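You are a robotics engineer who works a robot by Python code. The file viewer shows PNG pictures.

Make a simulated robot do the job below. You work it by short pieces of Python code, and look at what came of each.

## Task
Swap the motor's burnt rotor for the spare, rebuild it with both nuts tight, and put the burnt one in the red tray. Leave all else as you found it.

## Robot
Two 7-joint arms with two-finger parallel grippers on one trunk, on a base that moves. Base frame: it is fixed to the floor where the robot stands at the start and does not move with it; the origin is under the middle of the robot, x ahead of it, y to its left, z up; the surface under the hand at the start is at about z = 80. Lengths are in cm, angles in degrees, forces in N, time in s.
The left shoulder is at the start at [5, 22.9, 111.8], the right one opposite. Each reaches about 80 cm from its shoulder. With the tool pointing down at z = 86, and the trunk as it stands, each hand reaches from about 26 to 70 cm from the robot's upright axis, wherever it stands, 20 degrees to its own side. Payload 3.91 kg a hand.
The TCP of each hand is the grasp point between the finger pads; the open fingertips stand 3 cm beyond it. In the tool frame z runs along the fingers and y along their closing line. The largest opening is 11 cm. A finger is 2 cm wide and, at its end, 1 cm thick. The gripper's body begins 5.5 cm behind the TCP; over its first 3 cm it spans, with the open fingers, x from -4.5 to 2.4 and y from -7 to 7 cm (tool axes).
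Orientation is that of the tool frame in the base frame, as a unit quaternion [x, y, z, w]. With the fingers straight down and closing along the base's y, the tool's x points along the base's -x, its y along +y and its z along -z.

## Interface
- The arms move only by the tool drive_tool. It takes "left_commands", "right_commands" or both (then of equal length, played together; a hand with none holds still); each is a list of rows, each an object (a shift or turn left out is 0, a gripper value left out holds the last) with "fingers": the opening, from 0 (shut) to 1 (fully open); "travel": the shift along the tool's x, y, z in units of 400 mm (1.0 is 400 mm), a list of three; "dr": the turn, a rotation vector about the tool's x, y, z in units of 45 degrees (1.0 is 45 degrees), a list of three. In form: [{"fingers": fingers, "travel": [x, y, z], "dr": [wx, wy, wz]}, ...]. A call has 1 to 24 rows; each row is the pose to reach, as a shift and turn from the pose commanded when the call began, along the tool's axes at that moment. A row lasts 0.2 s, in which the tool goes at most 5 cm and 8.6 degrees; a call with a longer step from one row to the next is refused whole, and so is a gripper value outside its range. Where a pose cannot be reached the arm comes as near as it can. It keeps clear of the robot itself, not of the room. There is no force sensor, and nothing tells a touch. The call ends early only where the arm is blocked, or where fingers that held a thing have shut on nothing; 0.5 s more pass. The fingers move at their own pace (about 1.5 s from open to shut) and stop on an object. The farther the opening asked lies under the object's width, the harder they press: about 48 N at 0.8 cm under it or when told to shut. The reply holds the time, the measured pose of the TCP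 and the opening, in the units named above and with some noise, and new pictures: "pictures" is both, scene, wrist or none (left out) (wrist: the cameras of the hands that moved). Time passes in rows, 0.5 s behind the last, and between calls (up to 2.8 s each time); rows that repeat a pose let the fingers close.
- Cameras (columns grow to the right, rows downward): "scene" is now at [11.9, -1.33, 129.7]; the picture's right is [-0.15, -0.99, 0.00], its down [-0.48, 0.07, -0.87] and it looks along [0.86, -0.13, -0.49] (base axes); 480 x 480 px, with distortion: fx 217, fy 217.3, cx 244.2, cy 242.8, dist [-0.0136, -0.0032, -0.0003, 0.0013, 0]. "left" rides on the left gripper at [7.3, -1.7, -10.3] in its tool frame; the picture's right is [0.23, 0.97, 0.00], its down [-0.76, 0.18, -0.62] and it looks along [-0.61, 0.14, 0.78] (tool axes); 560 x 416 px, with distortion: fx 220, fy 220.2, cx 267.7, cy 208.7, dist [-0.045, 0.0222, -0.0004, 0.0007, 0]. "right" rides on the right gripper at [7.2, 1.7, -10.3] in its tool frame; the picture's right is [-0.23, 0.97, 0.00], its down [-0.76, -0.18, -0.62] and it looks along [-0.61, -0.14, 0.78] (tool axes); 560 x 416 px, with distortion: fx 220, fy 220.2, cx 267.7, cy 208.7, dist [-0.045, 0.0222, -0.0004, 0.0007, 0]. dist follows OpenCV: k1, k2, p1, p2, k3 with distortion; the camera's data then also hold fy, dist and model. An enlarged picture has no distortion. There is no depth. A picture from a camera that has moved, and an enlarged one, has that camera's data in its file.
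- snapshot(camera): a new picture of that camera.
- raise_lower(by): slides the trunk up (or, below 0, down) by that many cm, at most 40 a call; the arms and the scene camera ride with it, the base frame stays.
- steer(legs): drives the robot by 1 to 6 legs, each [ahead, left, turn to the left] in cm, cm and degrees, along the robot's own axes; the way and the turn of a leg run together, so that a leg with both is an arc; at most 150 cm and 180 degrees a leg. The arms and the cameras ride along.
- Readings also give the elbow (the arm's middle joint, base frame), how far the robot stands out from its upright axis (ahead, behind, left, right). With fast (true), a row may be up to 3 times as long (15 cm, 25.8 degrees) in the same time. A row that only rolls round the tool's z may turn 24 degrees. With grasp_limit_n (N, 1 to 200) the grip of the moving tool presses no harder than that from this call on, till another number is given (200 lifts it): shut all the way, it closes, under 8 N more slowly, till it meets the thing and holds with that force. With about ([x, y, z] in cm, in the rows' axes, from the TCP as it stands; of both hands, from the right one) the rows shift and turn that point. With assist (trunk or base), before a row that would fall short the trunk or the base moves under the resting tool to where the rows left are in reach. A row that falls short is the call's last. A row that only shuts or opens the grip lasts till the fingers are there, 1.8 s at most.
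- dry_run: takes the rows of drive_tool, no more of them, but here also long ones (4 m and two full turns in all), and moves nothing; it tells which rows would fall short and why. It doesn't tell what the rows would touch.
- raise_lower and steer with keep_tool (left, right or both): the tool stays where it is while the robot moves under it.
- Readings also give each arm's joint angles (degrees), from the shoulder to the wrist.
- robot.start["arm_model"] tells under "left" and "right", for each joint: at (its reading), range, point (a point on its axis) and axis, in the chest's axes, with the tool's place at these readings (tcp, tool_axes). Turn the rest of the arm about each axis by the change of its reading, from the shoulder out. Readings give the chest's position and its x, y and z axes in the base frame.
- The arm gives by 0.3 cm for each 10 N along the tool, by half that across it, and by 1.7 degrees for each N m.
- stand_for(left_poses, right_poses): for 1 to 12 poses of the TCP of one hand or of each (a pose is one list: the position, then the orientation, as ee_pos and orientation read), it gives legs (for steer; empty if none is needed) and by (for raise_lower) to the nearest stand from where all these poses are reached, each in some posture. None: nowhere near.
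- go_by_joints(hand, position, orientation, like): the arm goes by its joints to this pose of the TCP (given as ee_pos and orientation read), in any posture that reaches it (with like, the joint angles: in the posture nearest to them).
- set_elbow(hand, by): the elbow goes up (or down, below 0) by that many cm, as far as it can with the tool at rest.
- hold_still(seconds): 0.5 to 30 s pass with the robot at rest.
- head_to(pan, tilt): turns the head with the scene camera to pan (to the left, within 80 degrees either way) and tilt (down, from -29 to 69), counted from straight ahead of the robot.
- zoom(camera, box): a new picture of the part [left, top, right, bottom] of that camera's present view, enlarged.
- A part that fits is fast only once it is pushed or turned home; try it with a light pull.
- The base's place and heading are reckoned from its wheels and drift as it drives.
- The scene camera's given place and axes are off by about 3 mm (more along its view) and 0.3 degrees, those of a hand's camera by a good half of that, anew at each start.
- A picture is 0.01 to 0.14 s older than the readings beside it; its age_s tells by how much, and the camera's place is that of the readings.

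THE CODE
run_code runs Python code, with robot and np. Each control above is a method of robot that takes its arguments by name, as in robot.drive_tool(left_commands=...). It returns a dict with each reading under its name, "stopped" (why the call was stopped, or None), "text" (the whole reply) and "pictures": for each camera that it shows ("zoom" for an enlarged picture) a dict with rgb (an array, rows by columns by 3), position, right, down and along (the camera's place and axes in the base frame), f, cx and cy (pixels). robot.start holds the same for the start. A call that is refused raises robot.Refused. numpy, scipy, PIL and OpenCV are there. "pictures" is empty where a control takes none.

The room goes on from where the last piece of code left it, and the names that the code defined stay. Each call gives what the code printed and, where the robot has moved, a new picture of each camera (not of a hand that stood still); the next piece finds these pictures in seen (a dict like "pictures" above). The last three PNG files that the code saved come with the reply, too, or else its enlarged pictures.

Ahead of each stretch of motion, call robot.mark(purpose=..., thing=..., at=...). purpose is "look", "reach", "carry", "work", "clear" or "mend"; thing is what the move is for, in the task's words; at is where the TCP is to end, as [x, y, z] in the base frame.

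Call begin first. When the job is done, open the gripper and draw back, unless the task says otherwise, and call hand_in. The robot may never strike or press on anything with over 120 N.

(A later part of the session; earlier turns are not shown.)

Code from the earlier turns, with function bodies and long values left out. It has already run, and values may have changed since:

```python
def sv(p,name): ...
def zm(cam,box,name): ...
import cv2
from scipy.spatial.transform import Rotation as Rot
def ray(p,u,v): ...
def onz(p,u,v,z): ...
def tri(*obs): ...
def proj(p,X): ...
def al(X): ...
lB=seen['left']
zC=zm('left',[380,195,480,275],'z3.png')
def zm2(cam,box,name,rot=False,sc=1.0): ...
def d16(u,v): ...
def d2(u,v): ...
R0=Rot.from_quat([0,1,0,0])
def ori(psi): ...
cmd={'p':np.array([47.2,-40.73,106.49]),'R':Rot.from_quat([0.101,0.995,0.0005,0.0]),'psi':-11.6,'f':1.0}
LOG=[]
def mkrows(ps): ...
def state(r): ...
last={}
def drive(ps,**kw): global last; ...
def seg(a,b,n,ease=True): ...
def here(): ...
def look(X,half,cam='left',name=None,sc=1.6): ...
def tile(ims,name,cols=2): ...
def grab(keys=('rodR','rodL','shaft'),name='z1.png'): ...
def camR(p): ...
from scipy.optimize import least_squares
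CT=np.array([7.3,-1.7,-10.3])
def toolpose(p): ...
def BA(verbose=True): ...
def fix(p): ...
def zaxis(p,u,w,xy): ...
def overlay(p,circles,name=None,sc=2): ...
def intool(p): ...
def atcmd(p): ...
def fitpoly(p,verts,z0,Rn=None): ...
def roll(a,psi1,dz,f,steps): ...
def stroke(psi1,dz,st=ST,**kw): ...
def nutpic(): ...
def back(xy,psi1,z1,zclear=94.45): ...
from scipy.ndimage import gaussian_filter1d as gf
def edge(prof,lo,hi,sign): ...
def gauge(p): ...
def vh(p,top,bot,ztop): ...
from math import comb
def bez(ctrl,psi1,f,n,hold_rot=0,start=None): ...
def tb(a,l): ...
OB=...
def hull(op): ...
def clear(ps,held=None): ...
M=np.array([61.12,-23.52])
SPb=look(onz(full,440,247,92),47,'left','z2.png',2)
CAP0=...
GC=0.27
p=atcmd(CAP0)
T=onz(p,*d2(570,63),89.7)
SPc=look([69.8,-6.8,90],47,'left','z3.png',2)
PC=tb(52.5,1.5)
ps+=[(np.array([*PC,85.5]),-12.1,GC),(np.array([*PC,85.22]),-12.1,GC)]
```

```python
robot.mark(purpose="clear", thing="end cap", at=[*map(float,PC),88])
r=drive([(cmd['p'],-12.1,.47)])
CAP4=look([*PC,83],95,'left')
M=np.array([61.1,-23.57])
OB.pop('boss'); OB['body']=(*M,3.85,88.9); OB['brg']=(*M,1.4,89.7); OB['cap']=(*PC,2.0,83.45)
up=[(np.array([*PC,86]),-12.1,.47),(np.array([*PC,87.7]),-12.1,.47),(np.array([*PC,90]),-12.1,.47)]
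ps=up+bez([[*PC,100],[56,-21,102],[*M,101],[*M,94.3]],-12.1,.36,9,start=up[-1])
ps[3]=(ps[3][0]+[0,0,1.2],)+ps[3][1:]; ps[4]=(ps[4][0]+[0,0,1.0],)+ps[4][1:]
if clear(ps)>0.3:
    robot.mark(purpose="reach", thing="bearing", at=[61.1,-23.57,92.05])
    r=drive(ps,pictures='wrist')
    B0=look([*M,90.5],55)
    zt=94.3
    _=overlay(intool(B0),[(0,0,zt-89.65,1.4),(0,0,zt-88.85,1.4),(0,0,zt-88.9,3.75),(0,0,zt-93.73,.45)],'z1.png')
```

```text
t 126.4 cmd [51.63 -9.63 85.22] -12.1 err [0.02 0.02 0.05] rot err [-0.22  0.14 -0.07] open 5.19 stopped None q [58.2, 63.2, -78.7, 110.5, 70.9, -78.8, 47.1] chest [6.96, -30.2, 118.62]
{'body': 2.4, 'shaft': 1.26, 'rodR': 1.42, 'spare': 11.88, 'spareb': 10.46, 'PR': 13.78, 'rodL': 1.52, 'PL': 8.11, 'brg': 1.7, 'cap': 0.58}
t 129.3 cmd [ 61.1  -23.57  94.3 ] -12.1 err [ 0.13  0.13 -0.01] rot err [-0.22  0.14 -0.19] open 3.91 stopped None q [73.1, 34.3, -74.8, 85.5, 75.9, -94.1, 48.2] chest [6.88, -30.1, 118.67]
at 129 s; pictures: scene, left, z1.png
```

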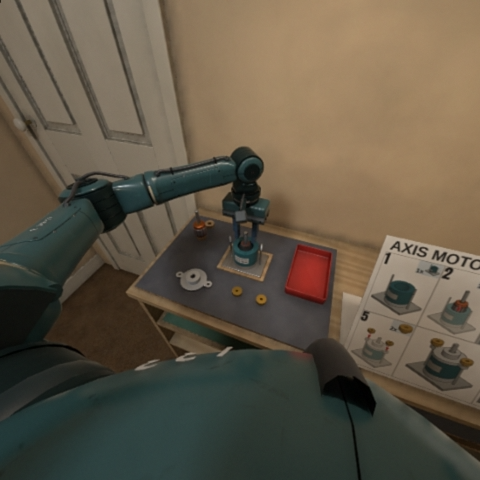

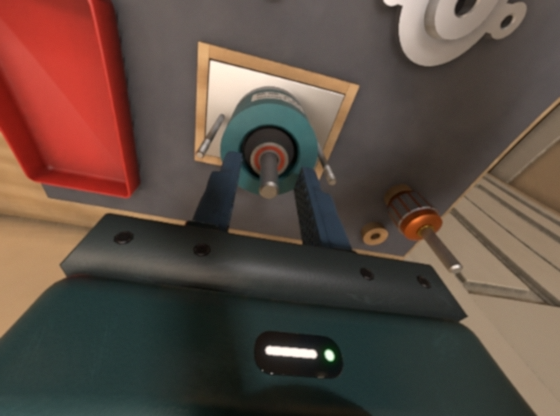

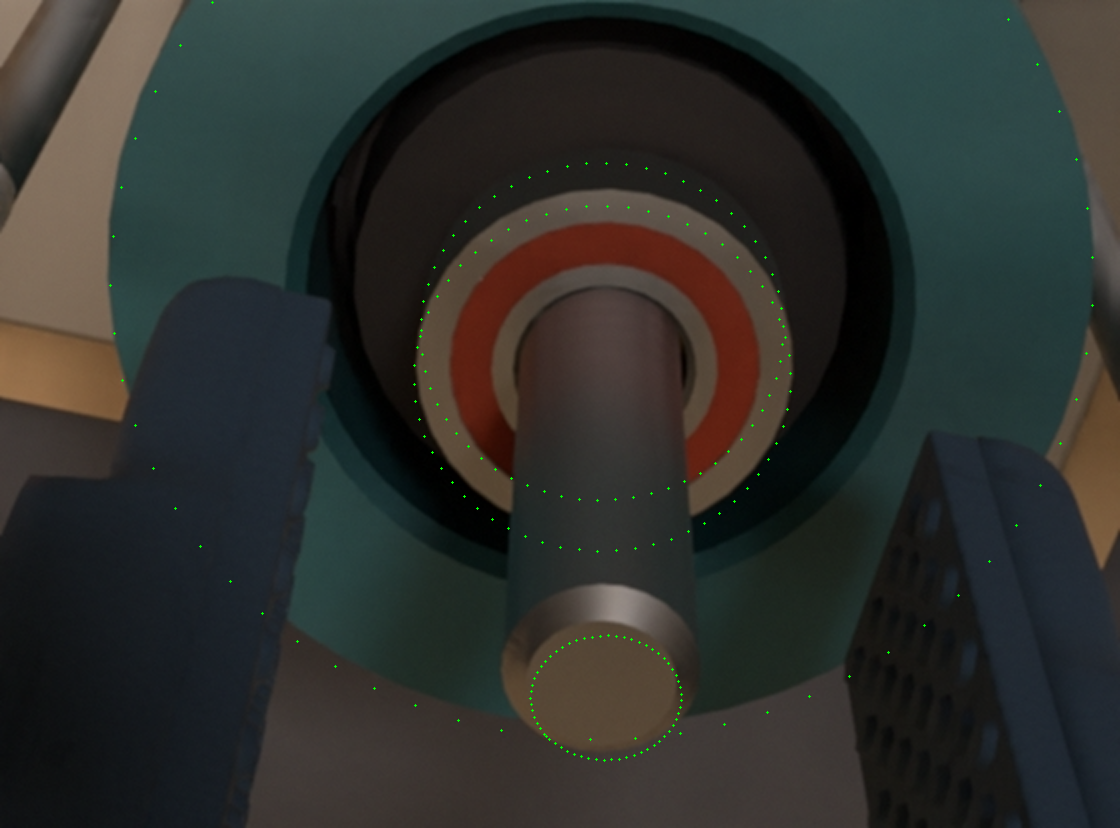

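```python
from scipy.ndimage import map_coordinates
def projN(p,X):
    d=np.atleast_2d(X)-p['position']; z=d@p['along']
    return np.c_[p['cx']+p['f']*(d@p['right'])/z, p['cy']+p['f']*(d@p['down'])/z]
def fitcirc(p,c,rad,arcs=((0,360),),w=8,fixr=False,it=3):
    im=cv2.GaussianBlur(p['rgb'].astype(np.float32),(0,0),0.8); c=np.array(c,float); H,W=im.shape[:2]
    an=np.radians(np.concatenate([np.arange(a,b,3.) for a,b in arcs]))
    for k in range(it):
        U=projN(p,c+rad*np.c_[np.cos(an),np.sin(an),0*an]); U2=projN(p,c+rad*np.c_[np.cos(an+.01),np.sin(an+.01),0*an])
        T=U2-U; T/=np.linalg.norm(T,axis=1)[:,None]; N=np.c_[T[:,1],-T[:,0]]
        s=np.arange(-w,w+.01,.25); pts=[]
        for u,n in zip(U,N):
            Q=u+s[:,None]*n
            if Q.min()<1 or Q[:,0].max()>W-2 or Q[:,1].max()>H-2: continue
            pr=np.array([map_coordinates(im[...,j],[Q[:,1],Q[:,0]],order=1) for j in range(3)])
            g=np.linalg.norm(gf(pr,2.5,axis=1,order=1,mode='nearest'),axis=0); pts.append(Q[np.argmax(g)])
        X=np.array([onz(p,*q,c[2]) for q in pts])[:,:2]
        f=lambda x: np.linalg.norm(X-x[:2],axis=1)-(rad if fixr else x[2])
        so=least_squares(f,[c[0],c[1],rad],loss='cauchy',f_scale=0.01)
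        c[:2]=so.x[:2]; rad=rad if fixr else so.x[2]; w=max(2.5,w*0.5)
    return np.r_[c,rad].round(3),round(float((np.abs(f(so.x))<0.02).mean()),2)
np.set_printoptions(precision=3,suppress=True)
p=intool(B0)
cs=fitcirc(p,onz(p,*d2(602,686),.57),.45,w=4); print('shaft',cs)
cb=fitcirc(p,[.1,0,4.7],1.4,((-160,130),),w=6); print('bearing',cb)
ct=fitcirc(p,[.1,0,5.4],2.45,((-160,130),),w=6); print('stator',ct)
co=fitcirc(p,[.1,0,5.4],3.78,((-125,-60),(40,105),(140,155)),w=6); print('stator o',co)
_=overlay(p,[cs[0],cb[0],ct[0],co[0]],'z1.png')
```

```text
shaft (array([ 0.071, -0.052,  0.57 ,  0.467]), 0.78)
bearing (array([ 0.103, -0.009,  4.7  ,  1.396]), 1.0)
stator (array([ 0.152, -0.051,  5.4  ,  2.409]), 0.94)
stator o (array([ 0.149, -0.049,  5.4  ,  3.741]), 0.92)
at 129 s; pictures: z1.png
```

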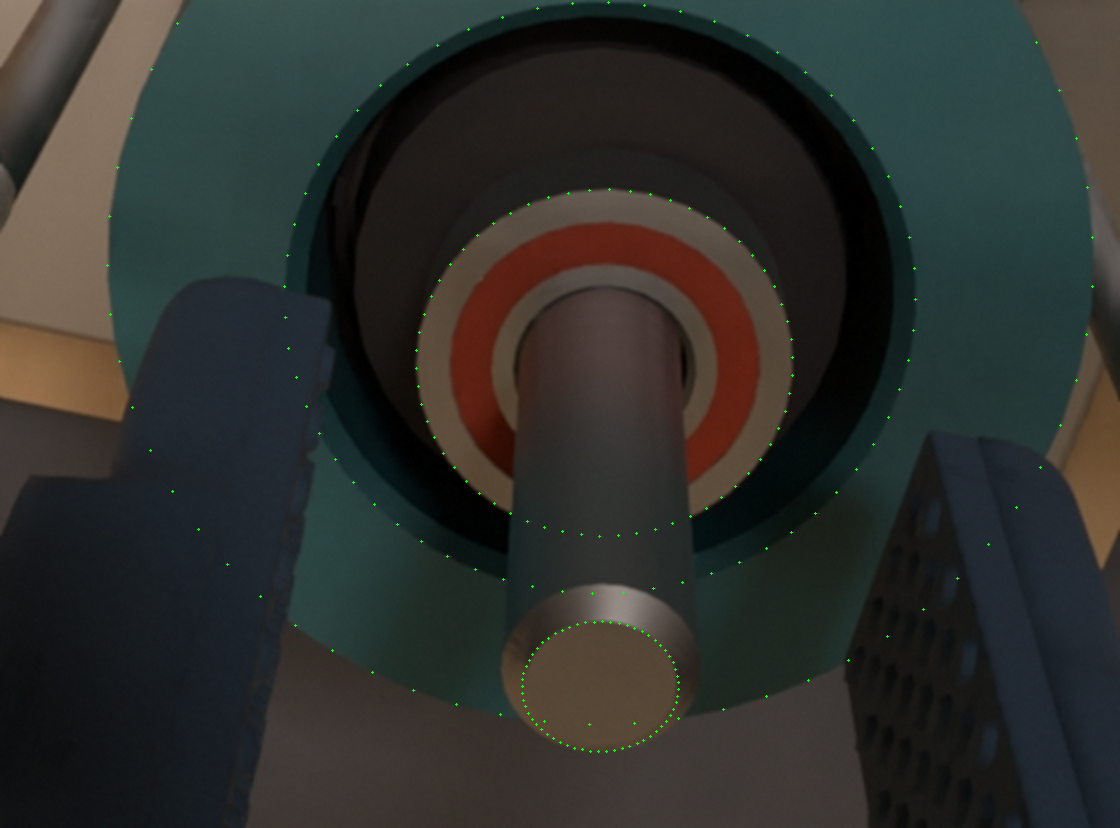

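```python
GB=0.17
MB=np.array([61.03,-23.58])
r=drive(seg(here(),([*MB,91.98],-12.1,.36),3))
B1=look([*M,90.5],55)
p=intool(B1); cb=fitcirc(p,[0,0,2.4],1.4,((-160,130),),w=10); print('bearing',cb)
o1=overlay(p,[cb[0]],None,1)
robot.mark(purpose="work", thing="bearing", at=[61.0,-23.6,98])
ps=[(cmd['p'],-12.1,GB)]+[(np.array([*MB,z]),-12.1,GB) for z in (92.15,92.4,92.7,93.0)]
r=drive(ps,pictures='wrist')
B2=look([*M,91.5],55)
p=intool(B2); cb=fitcirc(p,[0,0,2.4],1.4,((-70,70),),w=10); print('bearing',cb)
tile([o1,overlay(p,[cb[0]],None,1)],'z1.png')
SC=look([61,-23,88],40,'scene','z2.png',2)
```

```text
t 130.3 cmd [ 61.03 -23.58  91.98] -12.1 err [0.08 0.06 0.13] rot err [-0.114  0.012 -0.188] open 3.91 stopped None q [71.0, 34.3, -75.5, 85.2, 74.3, -91.9, 48.0] chest [6.89, -30.1, 118.67]
bearing (array([ 0.006, -0.074,  2.4  ,  1.38 ]), 1.0)
t 131.9 cmd [ 61.03 -23.58  93.  ] -12.1 err [-0.07  0.09  0.05] rot err [-0.114  0.012 -0.188] open 2.67 stopped None q [71.7, 34.3, -75.0, 85.5, 74.8, -93.0, 48.3] chest [6.89, -30.1, 118.67]
bearing (array([ 0.024, -0.035,  2.4  ,  1.381]), 1.0)
at 132 s; pictures: scene, left, z1.png, z2.png
```

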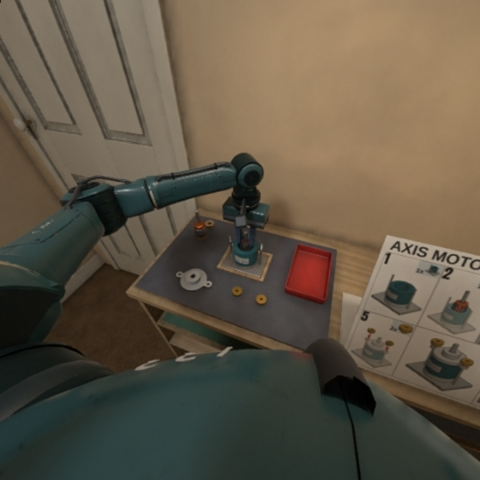

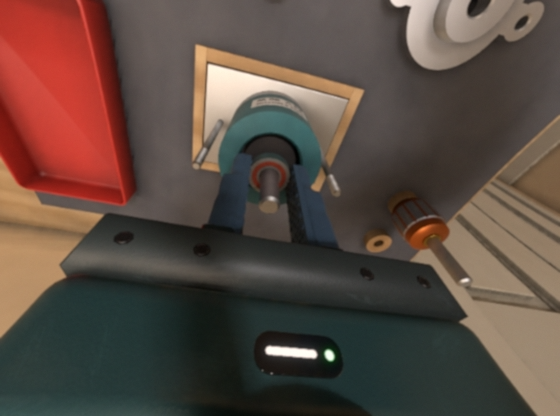

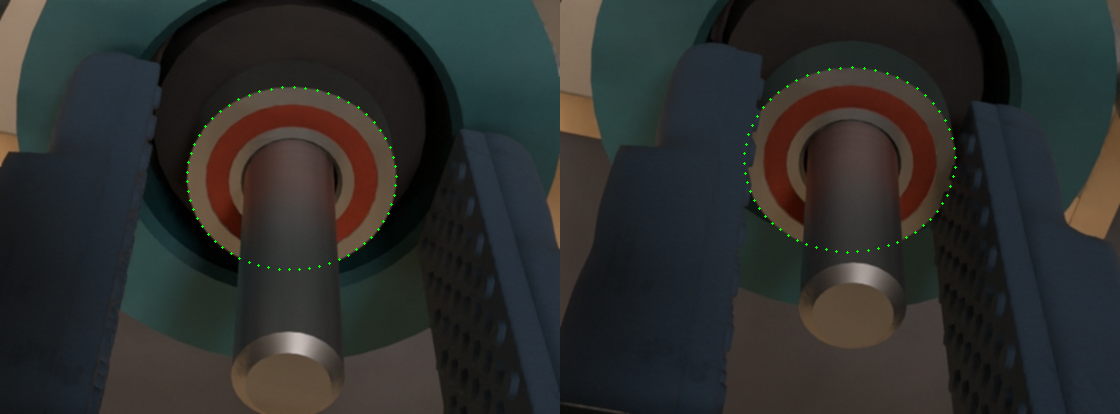

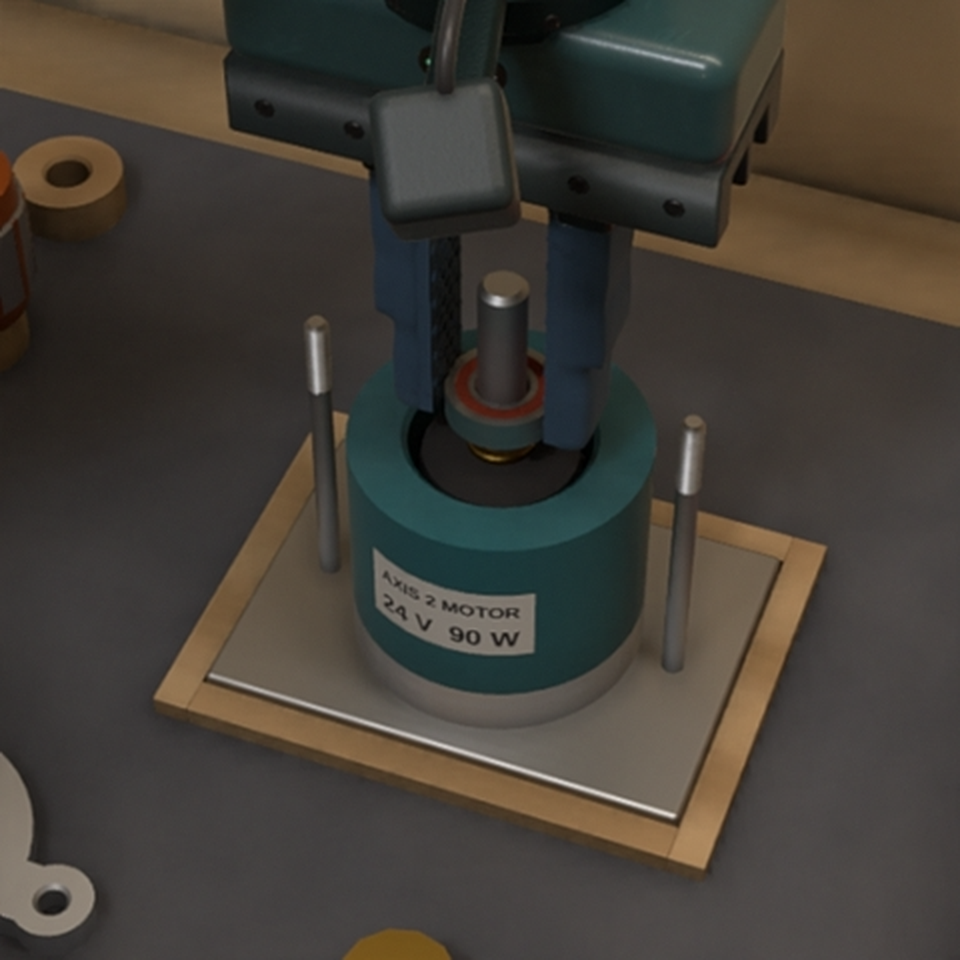

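```python
r=drive(seg(here(),([*MB,98.0],-12.1,GB),5))
SC1=look([61,-23,90],40,'scene')
B3=look([*M,95.5],55)
p=intool(B3); cb=fitcirc(p,[0,0,2.4],1.4,((-70,70),(130,240)),w=10); print('bearing',cb)
tile([SC1['rgb'],overlay(p,[cb[0]],None,1)],'z1.png')
```

```text
t 133.2 cmd [ 61.03 -23.58  98.  ] -12.1 err [0.12 0.11 0.16] rot err [-0.114  0.012 -0.188] open 2.67 stopped None q [77.1, 34.8, -73.8, 87.0, 79.0, -97.8, 49.3] chest [6.89, -30.1, 118.63]
bearing (array([ 0.024, -0.033,  2.4  ,  1.377]), 0.99)
at 133 s; pictures: scene, left, z1.png
```

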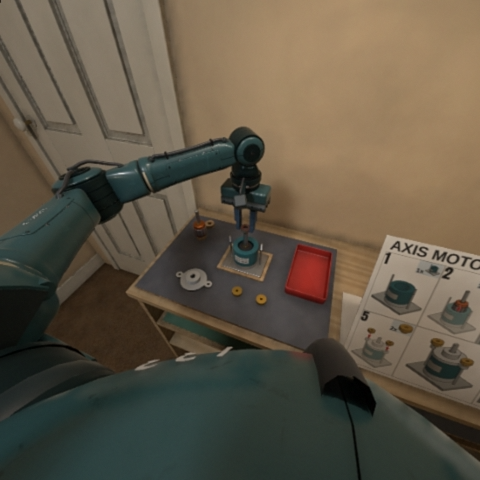

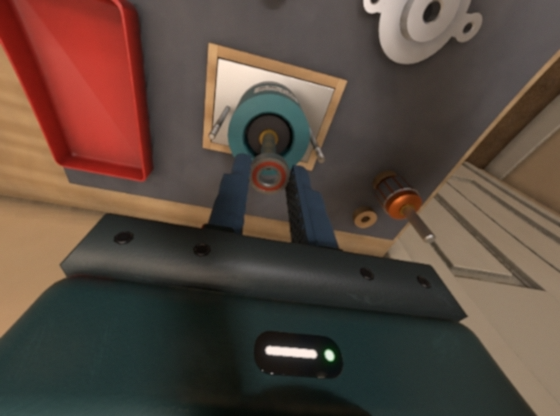

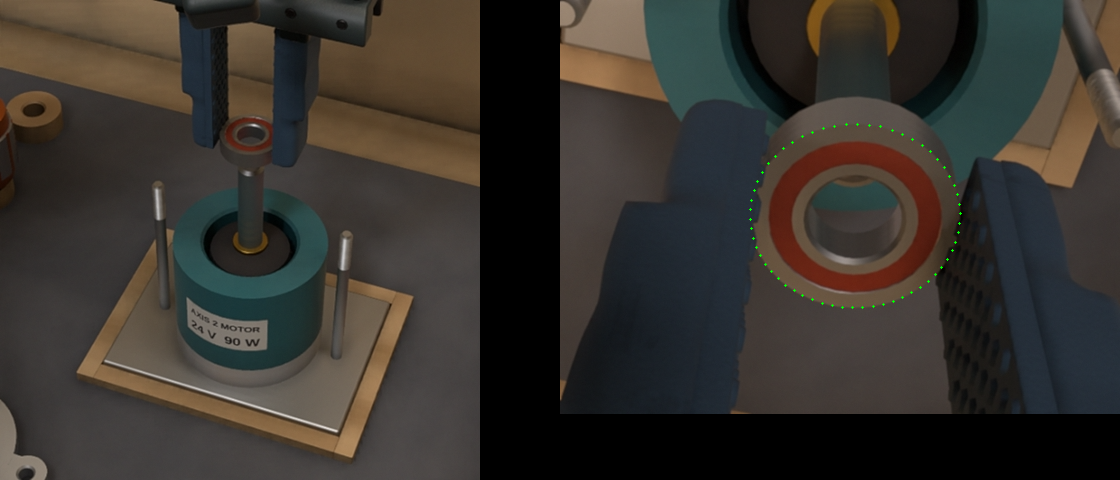

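```python
TR=fix(seen['left']); TR0=fix(lB)
print('tray rim FL',al(tri((TR,137,10),(TR0,298,130))[0]),'BL',al(tri((TR,149,181),(TR0,272,220))[0]),'BR',al(tri((TR,58,172),(TR0,217,210))[0]))
PB=tb(52.5,-26); print(PB)
robot.mark(purpose="carry", thing="bearing", at=[*map(float,PB),84.4])
ps=bez([[54,-28,99],[*PB,97],[*PB,91],[*PB,85.1]],-12.1,GB,10)
ps+=[(np.array([*PB,84.7]),-12.1,GB),(np.array([*PB,84.42]),-12.1,GB)]
if clear(ps,2.8)>0.3:
    r=drive(ps,pictures='wrist')
    B4=look([*PB,82],55)
    p=intool(B4); cb=fitcirc(p,[0,0,2.4],1.4,((-70,70),(130,240)),w=10); print('bearing',cb)
    SC=look([*PB,83],30,'scene')
    tile([SC['rgb'],overlay(p,[cb[0]],None,1)],'z1.png')
```

```text
tray rim FL [ 58.208 -24.076  81.335] BL [ 75.903 -23.82   83.517] BR [ 76.369 -34.929  83.773]
[ 45.82  -36.507]
{'body': 6.13, 'shaft': 1.36, 'rodR': 4.2, 'spare': 14.44, 'spareb': 15.45, 'PR': 2.73, 'rodL': 4.64, 'PL': 9.14, 'brg': 5.33, 'cap': 16.96}
t 135.9 cmd [ 45.82  -36.507  84.42 ] -12.1 err [0.12  0.127 0.05 ] rot err [-0.114  0.012 -0.188] open 2.67 stopped None q [62.6, 18.5, -85.8, 97.8, 63.7, -88.6, 78.1] chest [6.94, -30.16, 118.81]
bearing (array([ 0.024, -0.034,  2.4  ,  1.379]), 1.0)
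at 136 s; pictures: scene, left, z1.png
```

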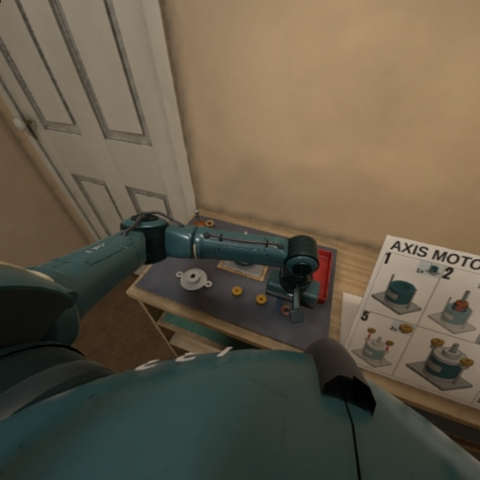

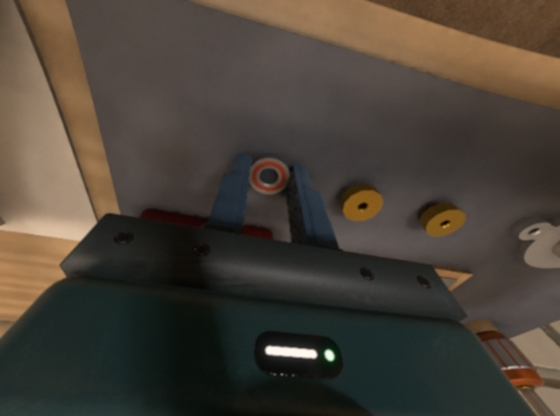

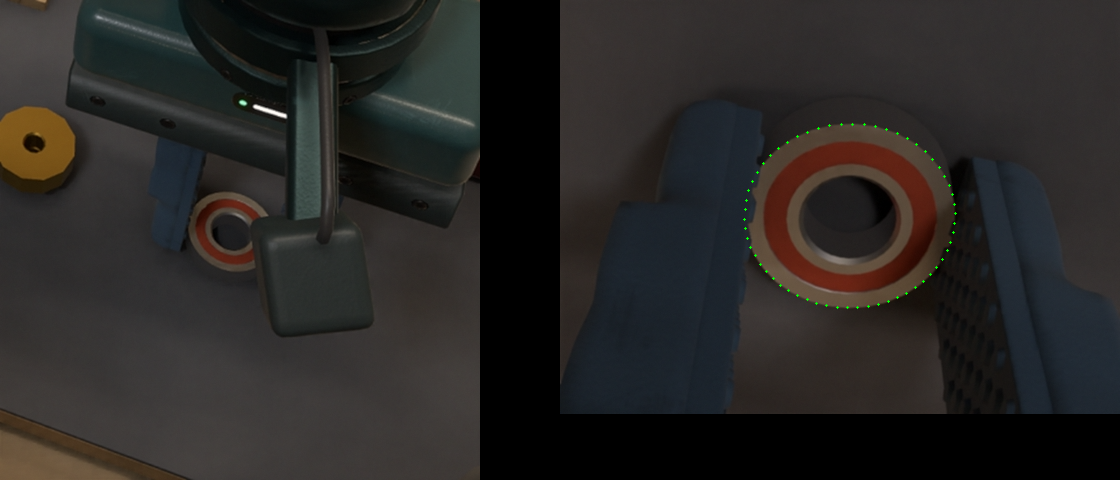

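```python
from scipy.spatial.transform import Slerp
def ori2(psi,t): return Rot.from_euler('z',psi,degrees=True)*Rot.from_euler('y',-t,degrees=True)*R0
def mkrowsR(ps):
    return [{'travel':[float(x) for x in cmd['R'].inv().apply(np.array(p)-cmd['p'])/40],'dr':[float(x) for x in np.degrees((cmd['R'].inv()*R).as_rotvec())/45],'fingers':float(f)} for p,R,f in ps]
def driveR(ps,psi=None,**kw):
    global last
    r=robot.drive_tool(left_commands=mkrowsR(ps),**kw)
    p,R,f=ps[-1]; cmd.update(p=np.array(p,float),R=R,f=f,psi=psi); last=r; LOG.append((dict(cmd),r))
    e=np.degrees((Rot.from_quat(r['left_orientation'])*R.inv()).as_rotvec())
    print('t',r['time_s'],'cmd',cmd['p'],'err',np.array(r['left_ee_pos'])-cmd['p'],'rot',e,'open',r['left_opening'],r['stopped'],r['left_joint angles'],'elbow',r['left_elbow'])
    if r['stopped'] or 'short' in r['text']: print('!!!',r['text'])
    return r
def tcp(g,R,d=1.9): return np.array(g,float)-R.apply([0,0,d])
Rp=ori2(-12.1,48); gp=[*tb(63,-29),83.8]
for psi,t in ((-12.1,-40),(18,-40),(33,-40),(48,-40),(63,-40)):
    Rg=ori2(psi,t)
    ps=[([*PB,95],cmd['R'],.3),(tcp([*M,98],Rg),Rg,.3),(tcp([*M,92.3],Rg),Rg,.3),(tcp([*M,97],Rg),Rg,.3),(tcp([*M,102.5],Rg),Rg,.3),(tcp([*gp[:2],96],Rp),Rp,.3),(tcp(gp,Rp),Rp,.3)]
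    print(psi,t,robot.dry_run(left_commands=mkrowsR(ps))['text'])
print('spare top',tri((atcmd(SPb),*d2(676,620)),(atcmd(SPc),*d2(761,630)),(fix(zC),427,341)))
print('spare collar',tri((atcmd(SPb),*d2(331,183)),(atcmd(SPc),*d2(497,303)),(fix(zC),336,236)))
```

```text
-12.1 -40 left hand would fall short: row 3, 5 (row 3: joint 3, 6 at its end (1 is at the shoulder); short by 0.8 cm and 0.0 degrees; another posture of the arm reaches the last pose; with assist the robot looks for a place from which the rows are in reach)
18 -40 every row is in reach
33 -40 every row is in reach
48 -40 every row is in reach
63 -40 every row is in reach
spare top (array([69.744, -6.599, 92.917]), [0.05, 0.08, 0.04])
spare collar (array([69.609, -6.756, 88.136]), [0.01, 0.09, 0.08])
at 136 s; pictures: scene
```

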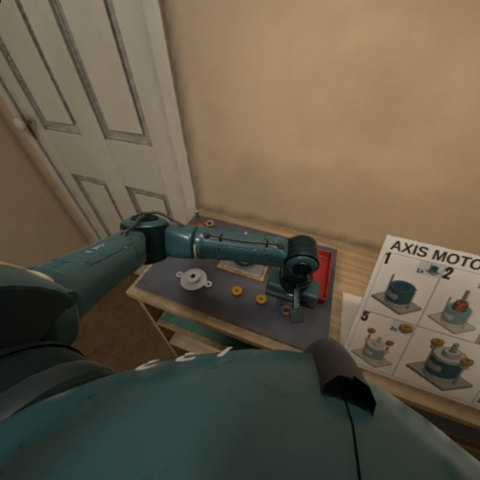

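```python
def bezR(ctrl,R1,f,n,start,r0=0,r1=None):
    C=np.array([start[0]]+[np.array(c,float) for c in ctrl]); m=len(C)-1; r1=r1 or n
    t=np.linspace(0,1,400); B=sum(comb(m,i)*np.outer(t**i*(1-t)**(m-i),C[i]) for i in range(m+1))
    L=np.r_[0,np.cumsum(np.linalg.norm(np.diff(B,axis=0),axis=1))]; out=[]
    S=Slerp([0,1],Rot.concatenate([start[1],R1]))
    for i in range(1,n+1):
        s=i/n; e=0.25*s+0.75*(0.5-0.5*np.cos(np.pi*s))
        out.append((np.array([np.interp(e*L[-1],L,B[:,k]) for k in range(3)]),S(float(np.clip((i-r0)/(r1-r0),0,1))),f))
    return out
def clearR(ps,held=None,extra=None,skip=()):
    prev=(cmd['p'],cmd['R'],cmd['f']); out={}; mx=[0,0]; zmin=999
    for q in ps:
        S=Slerp([0,1],Rot.concatenate([prev[1],q[1]]))
        mx=[max(mx[0],np.linalg.norm(q[0]-prev[0])),max(mx[1],np.degrees((prev[1].inv()*q[1]).magnitude()))]
        H=hull(max(q[2]*11,held or 0))
        H=np.r_[H,CT+np.array([[a,b,c] for a in(-2,2.5) for b in(-2,2) for c in(-3,1.5)])]
        if extra is not None: H=np.r_[H,extra]
        for s in (0.25,.5,.75,1):
            W=S(s).apply(H)+prev[0]*(1-s)+np.array(q[0])*s; zmin=min(zmin,W[:,2].min())
            for k,(x,y,rad,zt) in OB.items():
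                if k in skip: continue
                dr=np.hypot(W[:,0]-x,W[:,1]-y)-rad; dz=W[:,2]-zt
                d=np.where((dr<0)&(dz<0),np.maximum(dr,dz),np.hypot(np.maximum(dr,0),np.maximum(dz,0))).min()
                out[k]=min(out.get(k,99),round(float(d),2))
        prev=q
    print(out,'max step',np.array(mx),'zmin',round(zmin,2)); return min(out.values())
def hereR(): return (cmd['p'].copy(),cmd['R'],cmd['f'])
OB['brg']=(*PB,1.4,82.05); OB['spare']=(69.74,-6.6,.7,93.0)
Rg=ori2(33,-40)
ps=bezR([[*PB,100],[54,-30,103],tcp([*M,101],Rg),tcp([*M,95.6],Rg)],Rg,.36,12,hereR(),r0=2,r1=11)
if clearR(ps)>0.3:
    robot.mark(purpose="clear", thing="bearing", at=[*map(float,PB),88])
    r=drive([(cmd['p'],-12.1,.36)])
    B5=look([*PB,82],55); print('bearing',fitcirc(intool(B5),[0,0,2.4],1.4,w=10))
    robot.mark(purpose="reach", thing="burnt rotor", at=[float(x) for x in tcp([*M,92.3],Rg)])
    r=driveR(ps,pictures='wrist')
    a=look([*M,92],55)
    _=overlay(atcmd(a),[(*M,93.73,.46),(*M,88.85,2.42)],'z1.png')
```

```text
{'body': 5.21, 'shaft': 1.42, 'rodR': 4.43, 'spare': 9.61, 'spareb': 11.58, 'PR': 2.28, 'rodL': 4.41, 'PL': 9.08, 'brg': 0.57, 'cap': 15.89} max step [3.956 6.62 ] zmin 81.7
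t 136.5 cmd [ 45.82  -36.507  84.42 ] -12.1 err [0.11  0.107 0.05 ] rot err [-0.114  0.012 -0.188] open 3.99 stopped None q [62.6, 18.5, -85.8, 97.8, 63.7, -88.6, 78.1] chest [6.94, -30.16, 118.81]
bearing (array([ 0.062, -0.043,  2.4  ,  1.372]), 1.0)
t 139.4 cmd [ 62.124 -22.905  97.055] err [ 0.026  0.125 -0.245] rot [-0.26   0.155 -0.289] open 3.99 None [72.7, 26.9, -66.0, 50.4, 105.7, -107.8, 70.9] elbow [45.87, -1.96, 111.18]
at 139 s; pictures: scene, left, z1.png
```

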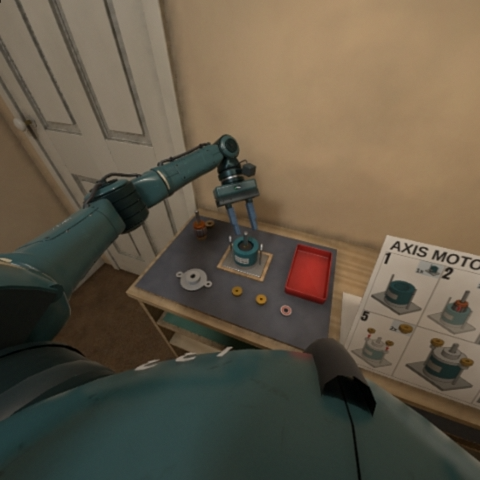

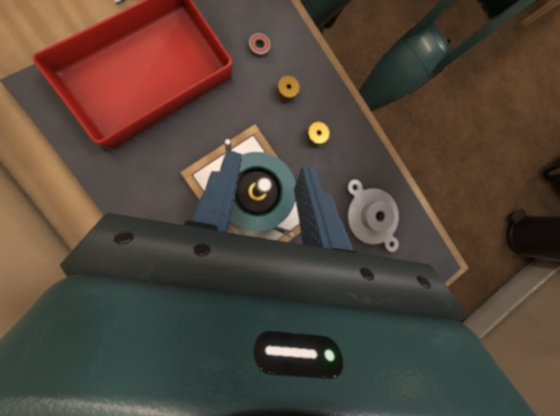

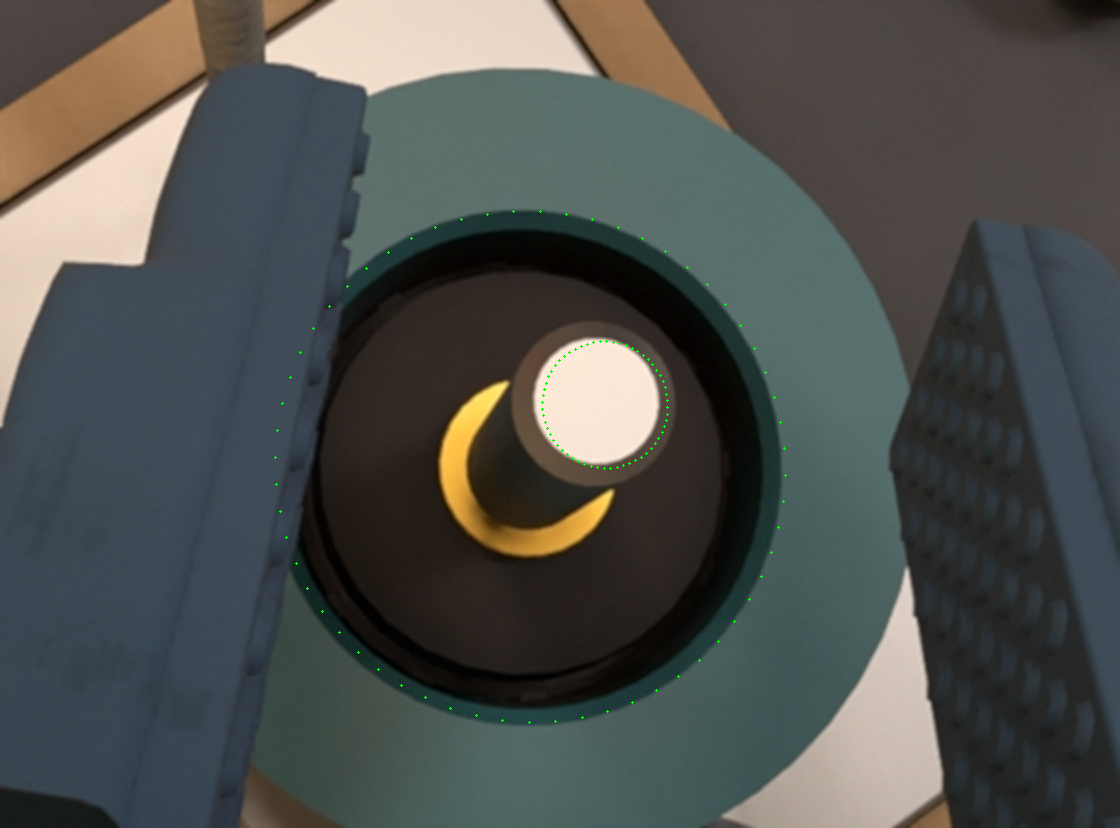

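```python
TRa=fix(look([*tb(67,-29.5),82.5],115,'left','z3.png',2))
TOPa=a
ps=[(tcp([*M,z],Rg),Rg,.25) for z in (94.9,93.6,92.7,92.3)]
r=driveR(ps)
robot.mark(purpose="work", thing="burnt rotor", at=[float(x) for x in tcp([*M,102.5],Rg)])
ps=[(cmd['p'],Rg,0.0)]+[(tcp([*M,z],Rg),Rg,0.0) for z in (92.5,92.9,93.4,94.0)]
r=driveR(ps,pictures='wrist')
a=look([*M,93],55,'left','z1.png',2)
SC=look([61,-23,88],40,'scene','z2.png',2)
```

```text
t 140.4 cmd [ 62.124 -22.905  93.755] err [ 0.166  0.035 -0.205] rot [-0.26   0.155 -0.289] open 2.75 None [70.3, 25.4, -66.5, 47.0, 103.8, -105.7, 67.3] elbow [45.55, -2.8, 109.92]
t 142.3 cmd [ 62.124 -22.905  95.455] err [ 0.066  0.095 -0.035] rot [-0.155  0.074 -0.071] open 1.12 None [71.4, 26.3, -65.6, 49.2, 104.3, -107.1, 69.5] elbow [45.83, -2.4, 110.51]
at 142 s; pictures: scene, left, z3.png, z1.png, z2.png
```

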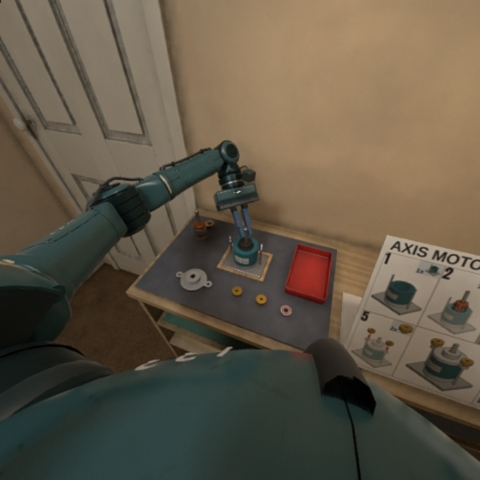

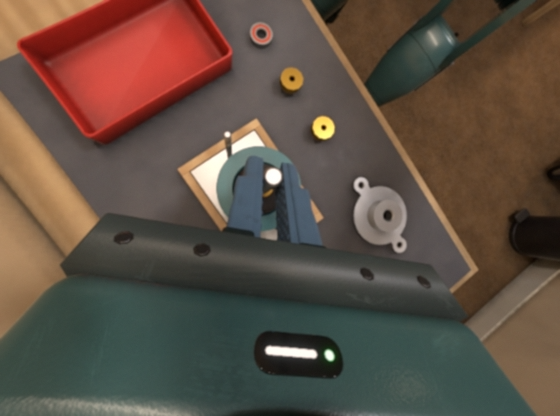

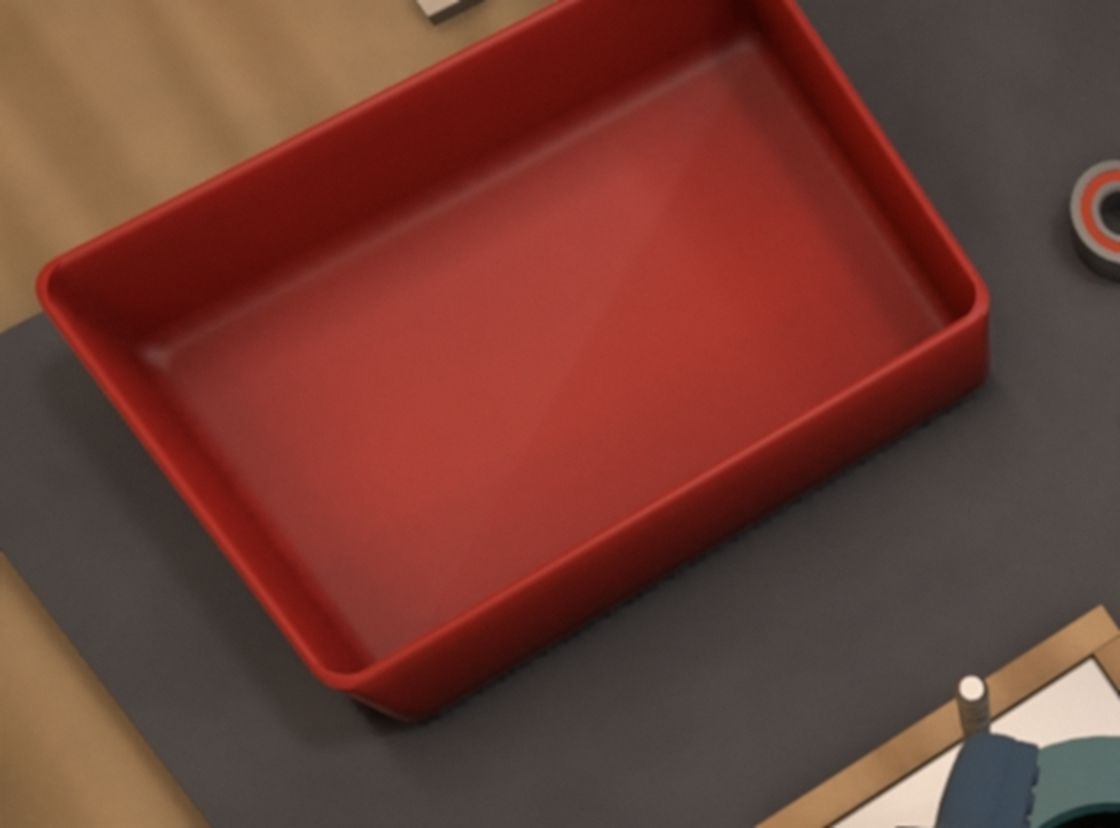

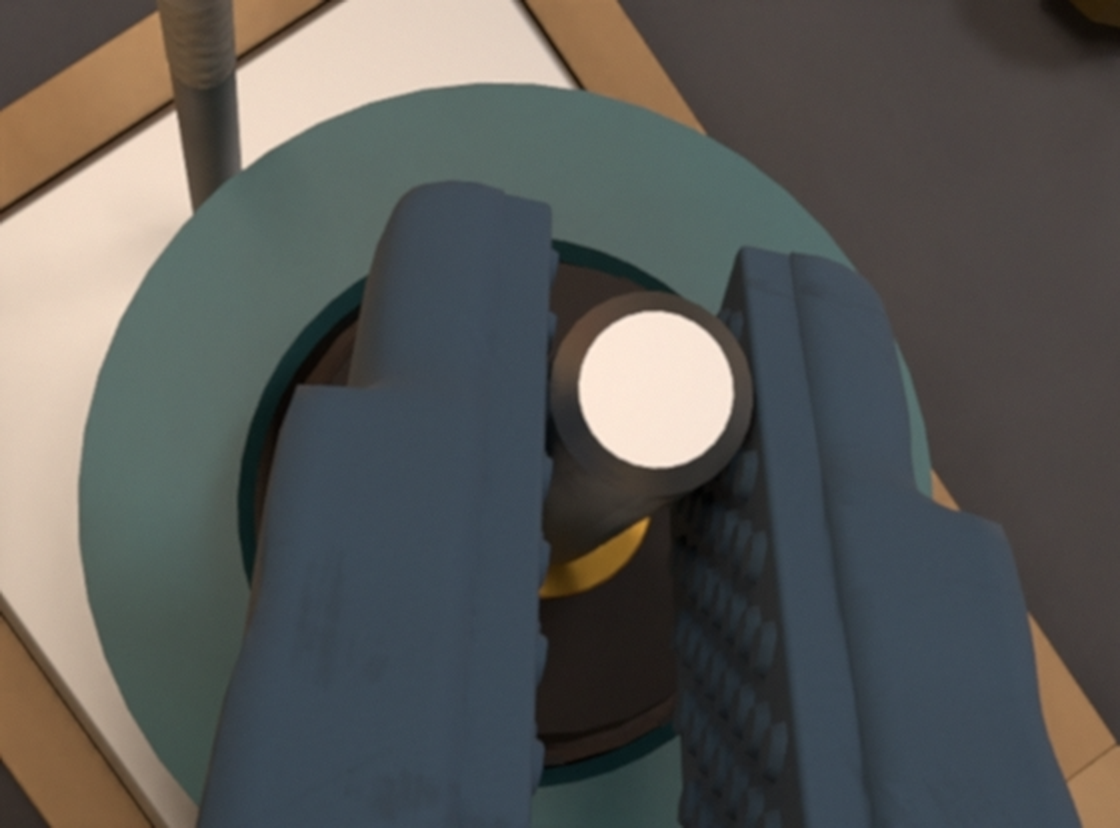

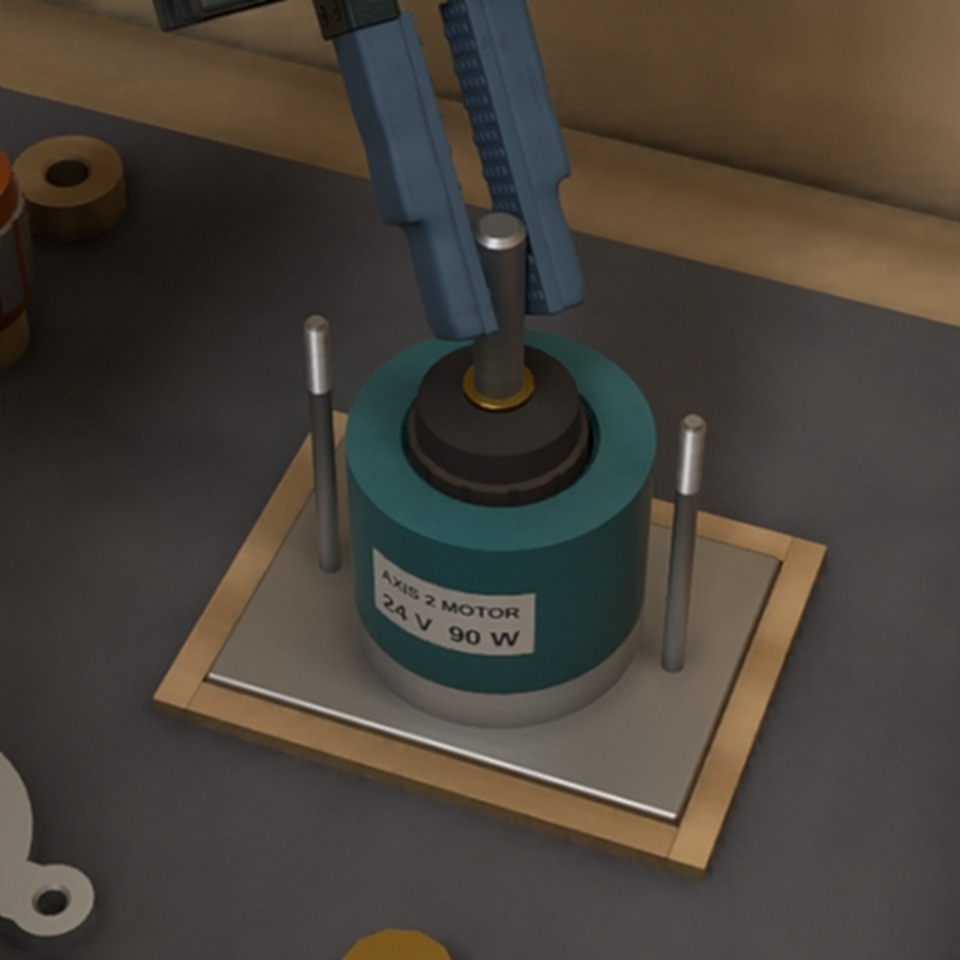

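```python
ps=[(tcp([*M,z],Rg),Rg,0.0) for z in (94.6,95.7,97.0,98.4,99.8,101.2,102.0)]
r=driveR(ps)
SCr=look([61,-23,95],42,'scene','z2.png',2)
for z in (83.5,84):
    print(z,[al(onz(TRa,*d2(*uv),z)) for uv in ((36,285),(335,692),(992,305))])
print('bottom',[al(onz(TRa,*d2(*uv),81.2)) for uv in ((412,722),(988,378))],'floor',[al(onz(TRa,*d2(*uv),81.5)) for uv in ((152,354),(745,42))])
```

```text
t 144.0 cmd [ 62.124 -22.905 103.455] err [ 0.076  0.155 -0.145] rot [-0.219  0.014 -0.308] open 1.12 None [80.6, 28.5, -69.7, 52.4, 112.7, -110.8, 75.6] elbow [46.25, -1.43, 114.74]
83.5 [array([ 75.835, -35.183,  83.5  ]), array([ 75.871, -24.532,  83.5  ]), array([ 57.822, -24.595,  83.5  ])]
84 [array([ 75.677, -34.692,  84.   ]), array([ 75.713, -24.246,  84.   ]), array([ 58.011, -24.307,  84.   ])]
bottom [array([ 75.547, -24.291,  81.2  ]), array([ 58.19 , -24.325,  81.2  ])] floor [array([ 75.266, -34.568,  81.5  ]), array([ 58.688, -34.565,  81.5  ])]
at 144 s; pictures: scene, left, z2.png
```

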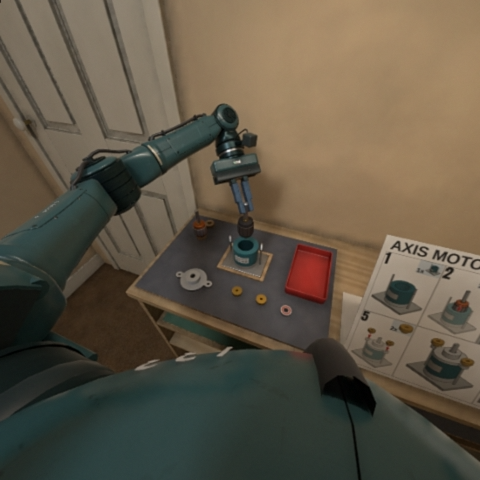

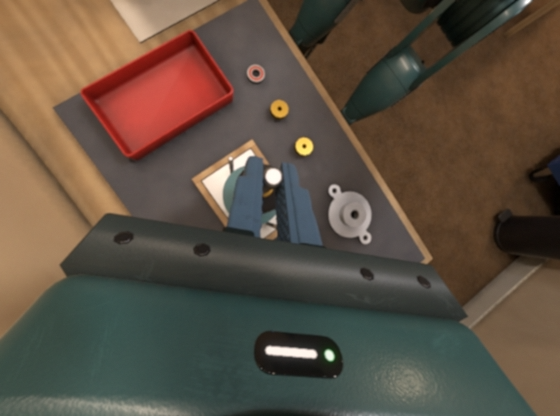

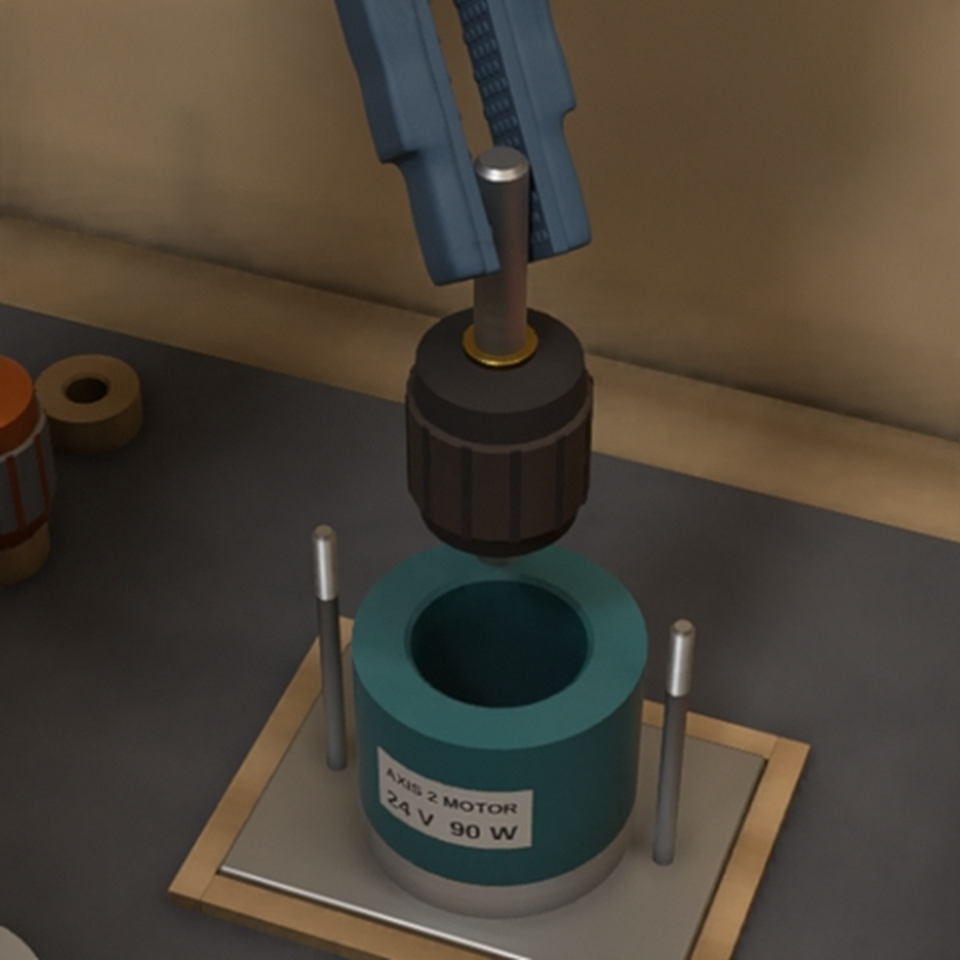

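```python
ax=Rg.inv().apply([0,0,-1]); u1=np.array([0,1,0.]); u2=np.cross(ax,u1)
ROT=np.array([np.array([0,0,1.9])+ax*s+rr*(np.cos(t)*u1+np.sin(t)*u2) for s,rr in ((3.7,1.95),(4.7,2.2),(6.4,2.2),(8.2,2.2),(9.1,1.95),(10.4,.6)) for t in np.linspace(0,6.28,16)])
OB.pop('shaft')
Rp=ori2(-12.1,50); gp=np.array([*tb(62.4,-29.4),83.7])
ps=bezR([cmd['p']+np.r_[tb(-2,-9),1],tcp(gp+[0,0,15],Rp),tcp(gp+[0,0,8],Rp),tcp(gp+[0,0,1.6],Rp)],Rp,0.0,16,hereR(),r0=0,r1=14)
if clearR(ps,1.2,ROT)>0.5:
    robot.mark(purpose="carry", thing="burnt rotor", at=[float(x) for x in tcp(gp,Rp)])
    print(robot.dry_run(left_commands=mkrowsR(ps))['text'])
    r=driveR(ps,pictures='wrist')
    a=look(gp+np.r_[tb(4,0),1.6],80,'left','z1.png',2)
    SC=look(gp,40,'scene','z2.png',2)
```

```text
{'body': 2.64, 'rodR': 2.09, 'spare': 14.4, 'spareb': 15.12, 'PR': 6.12, 'rodL': 3.3, 'PL': 10.76, 'brg': 4.92, 'cap': 16.14} max step [2.747 7.033] zmin 83.11
every row is in reach
t 147.7 cmd [ 53.355 -41.618  86.521] err [ 0.045 -0.072 -0.041] rot [0.01  0.787 0.03 ] open 1.12 None [74.2, 9.8, -110.7, 99.2, 20.0, -81.2, 108.5] elbow [46.15, -11.32, 109.72]
at 148 s; pictures: scene, left, z1.png, z2.png
```

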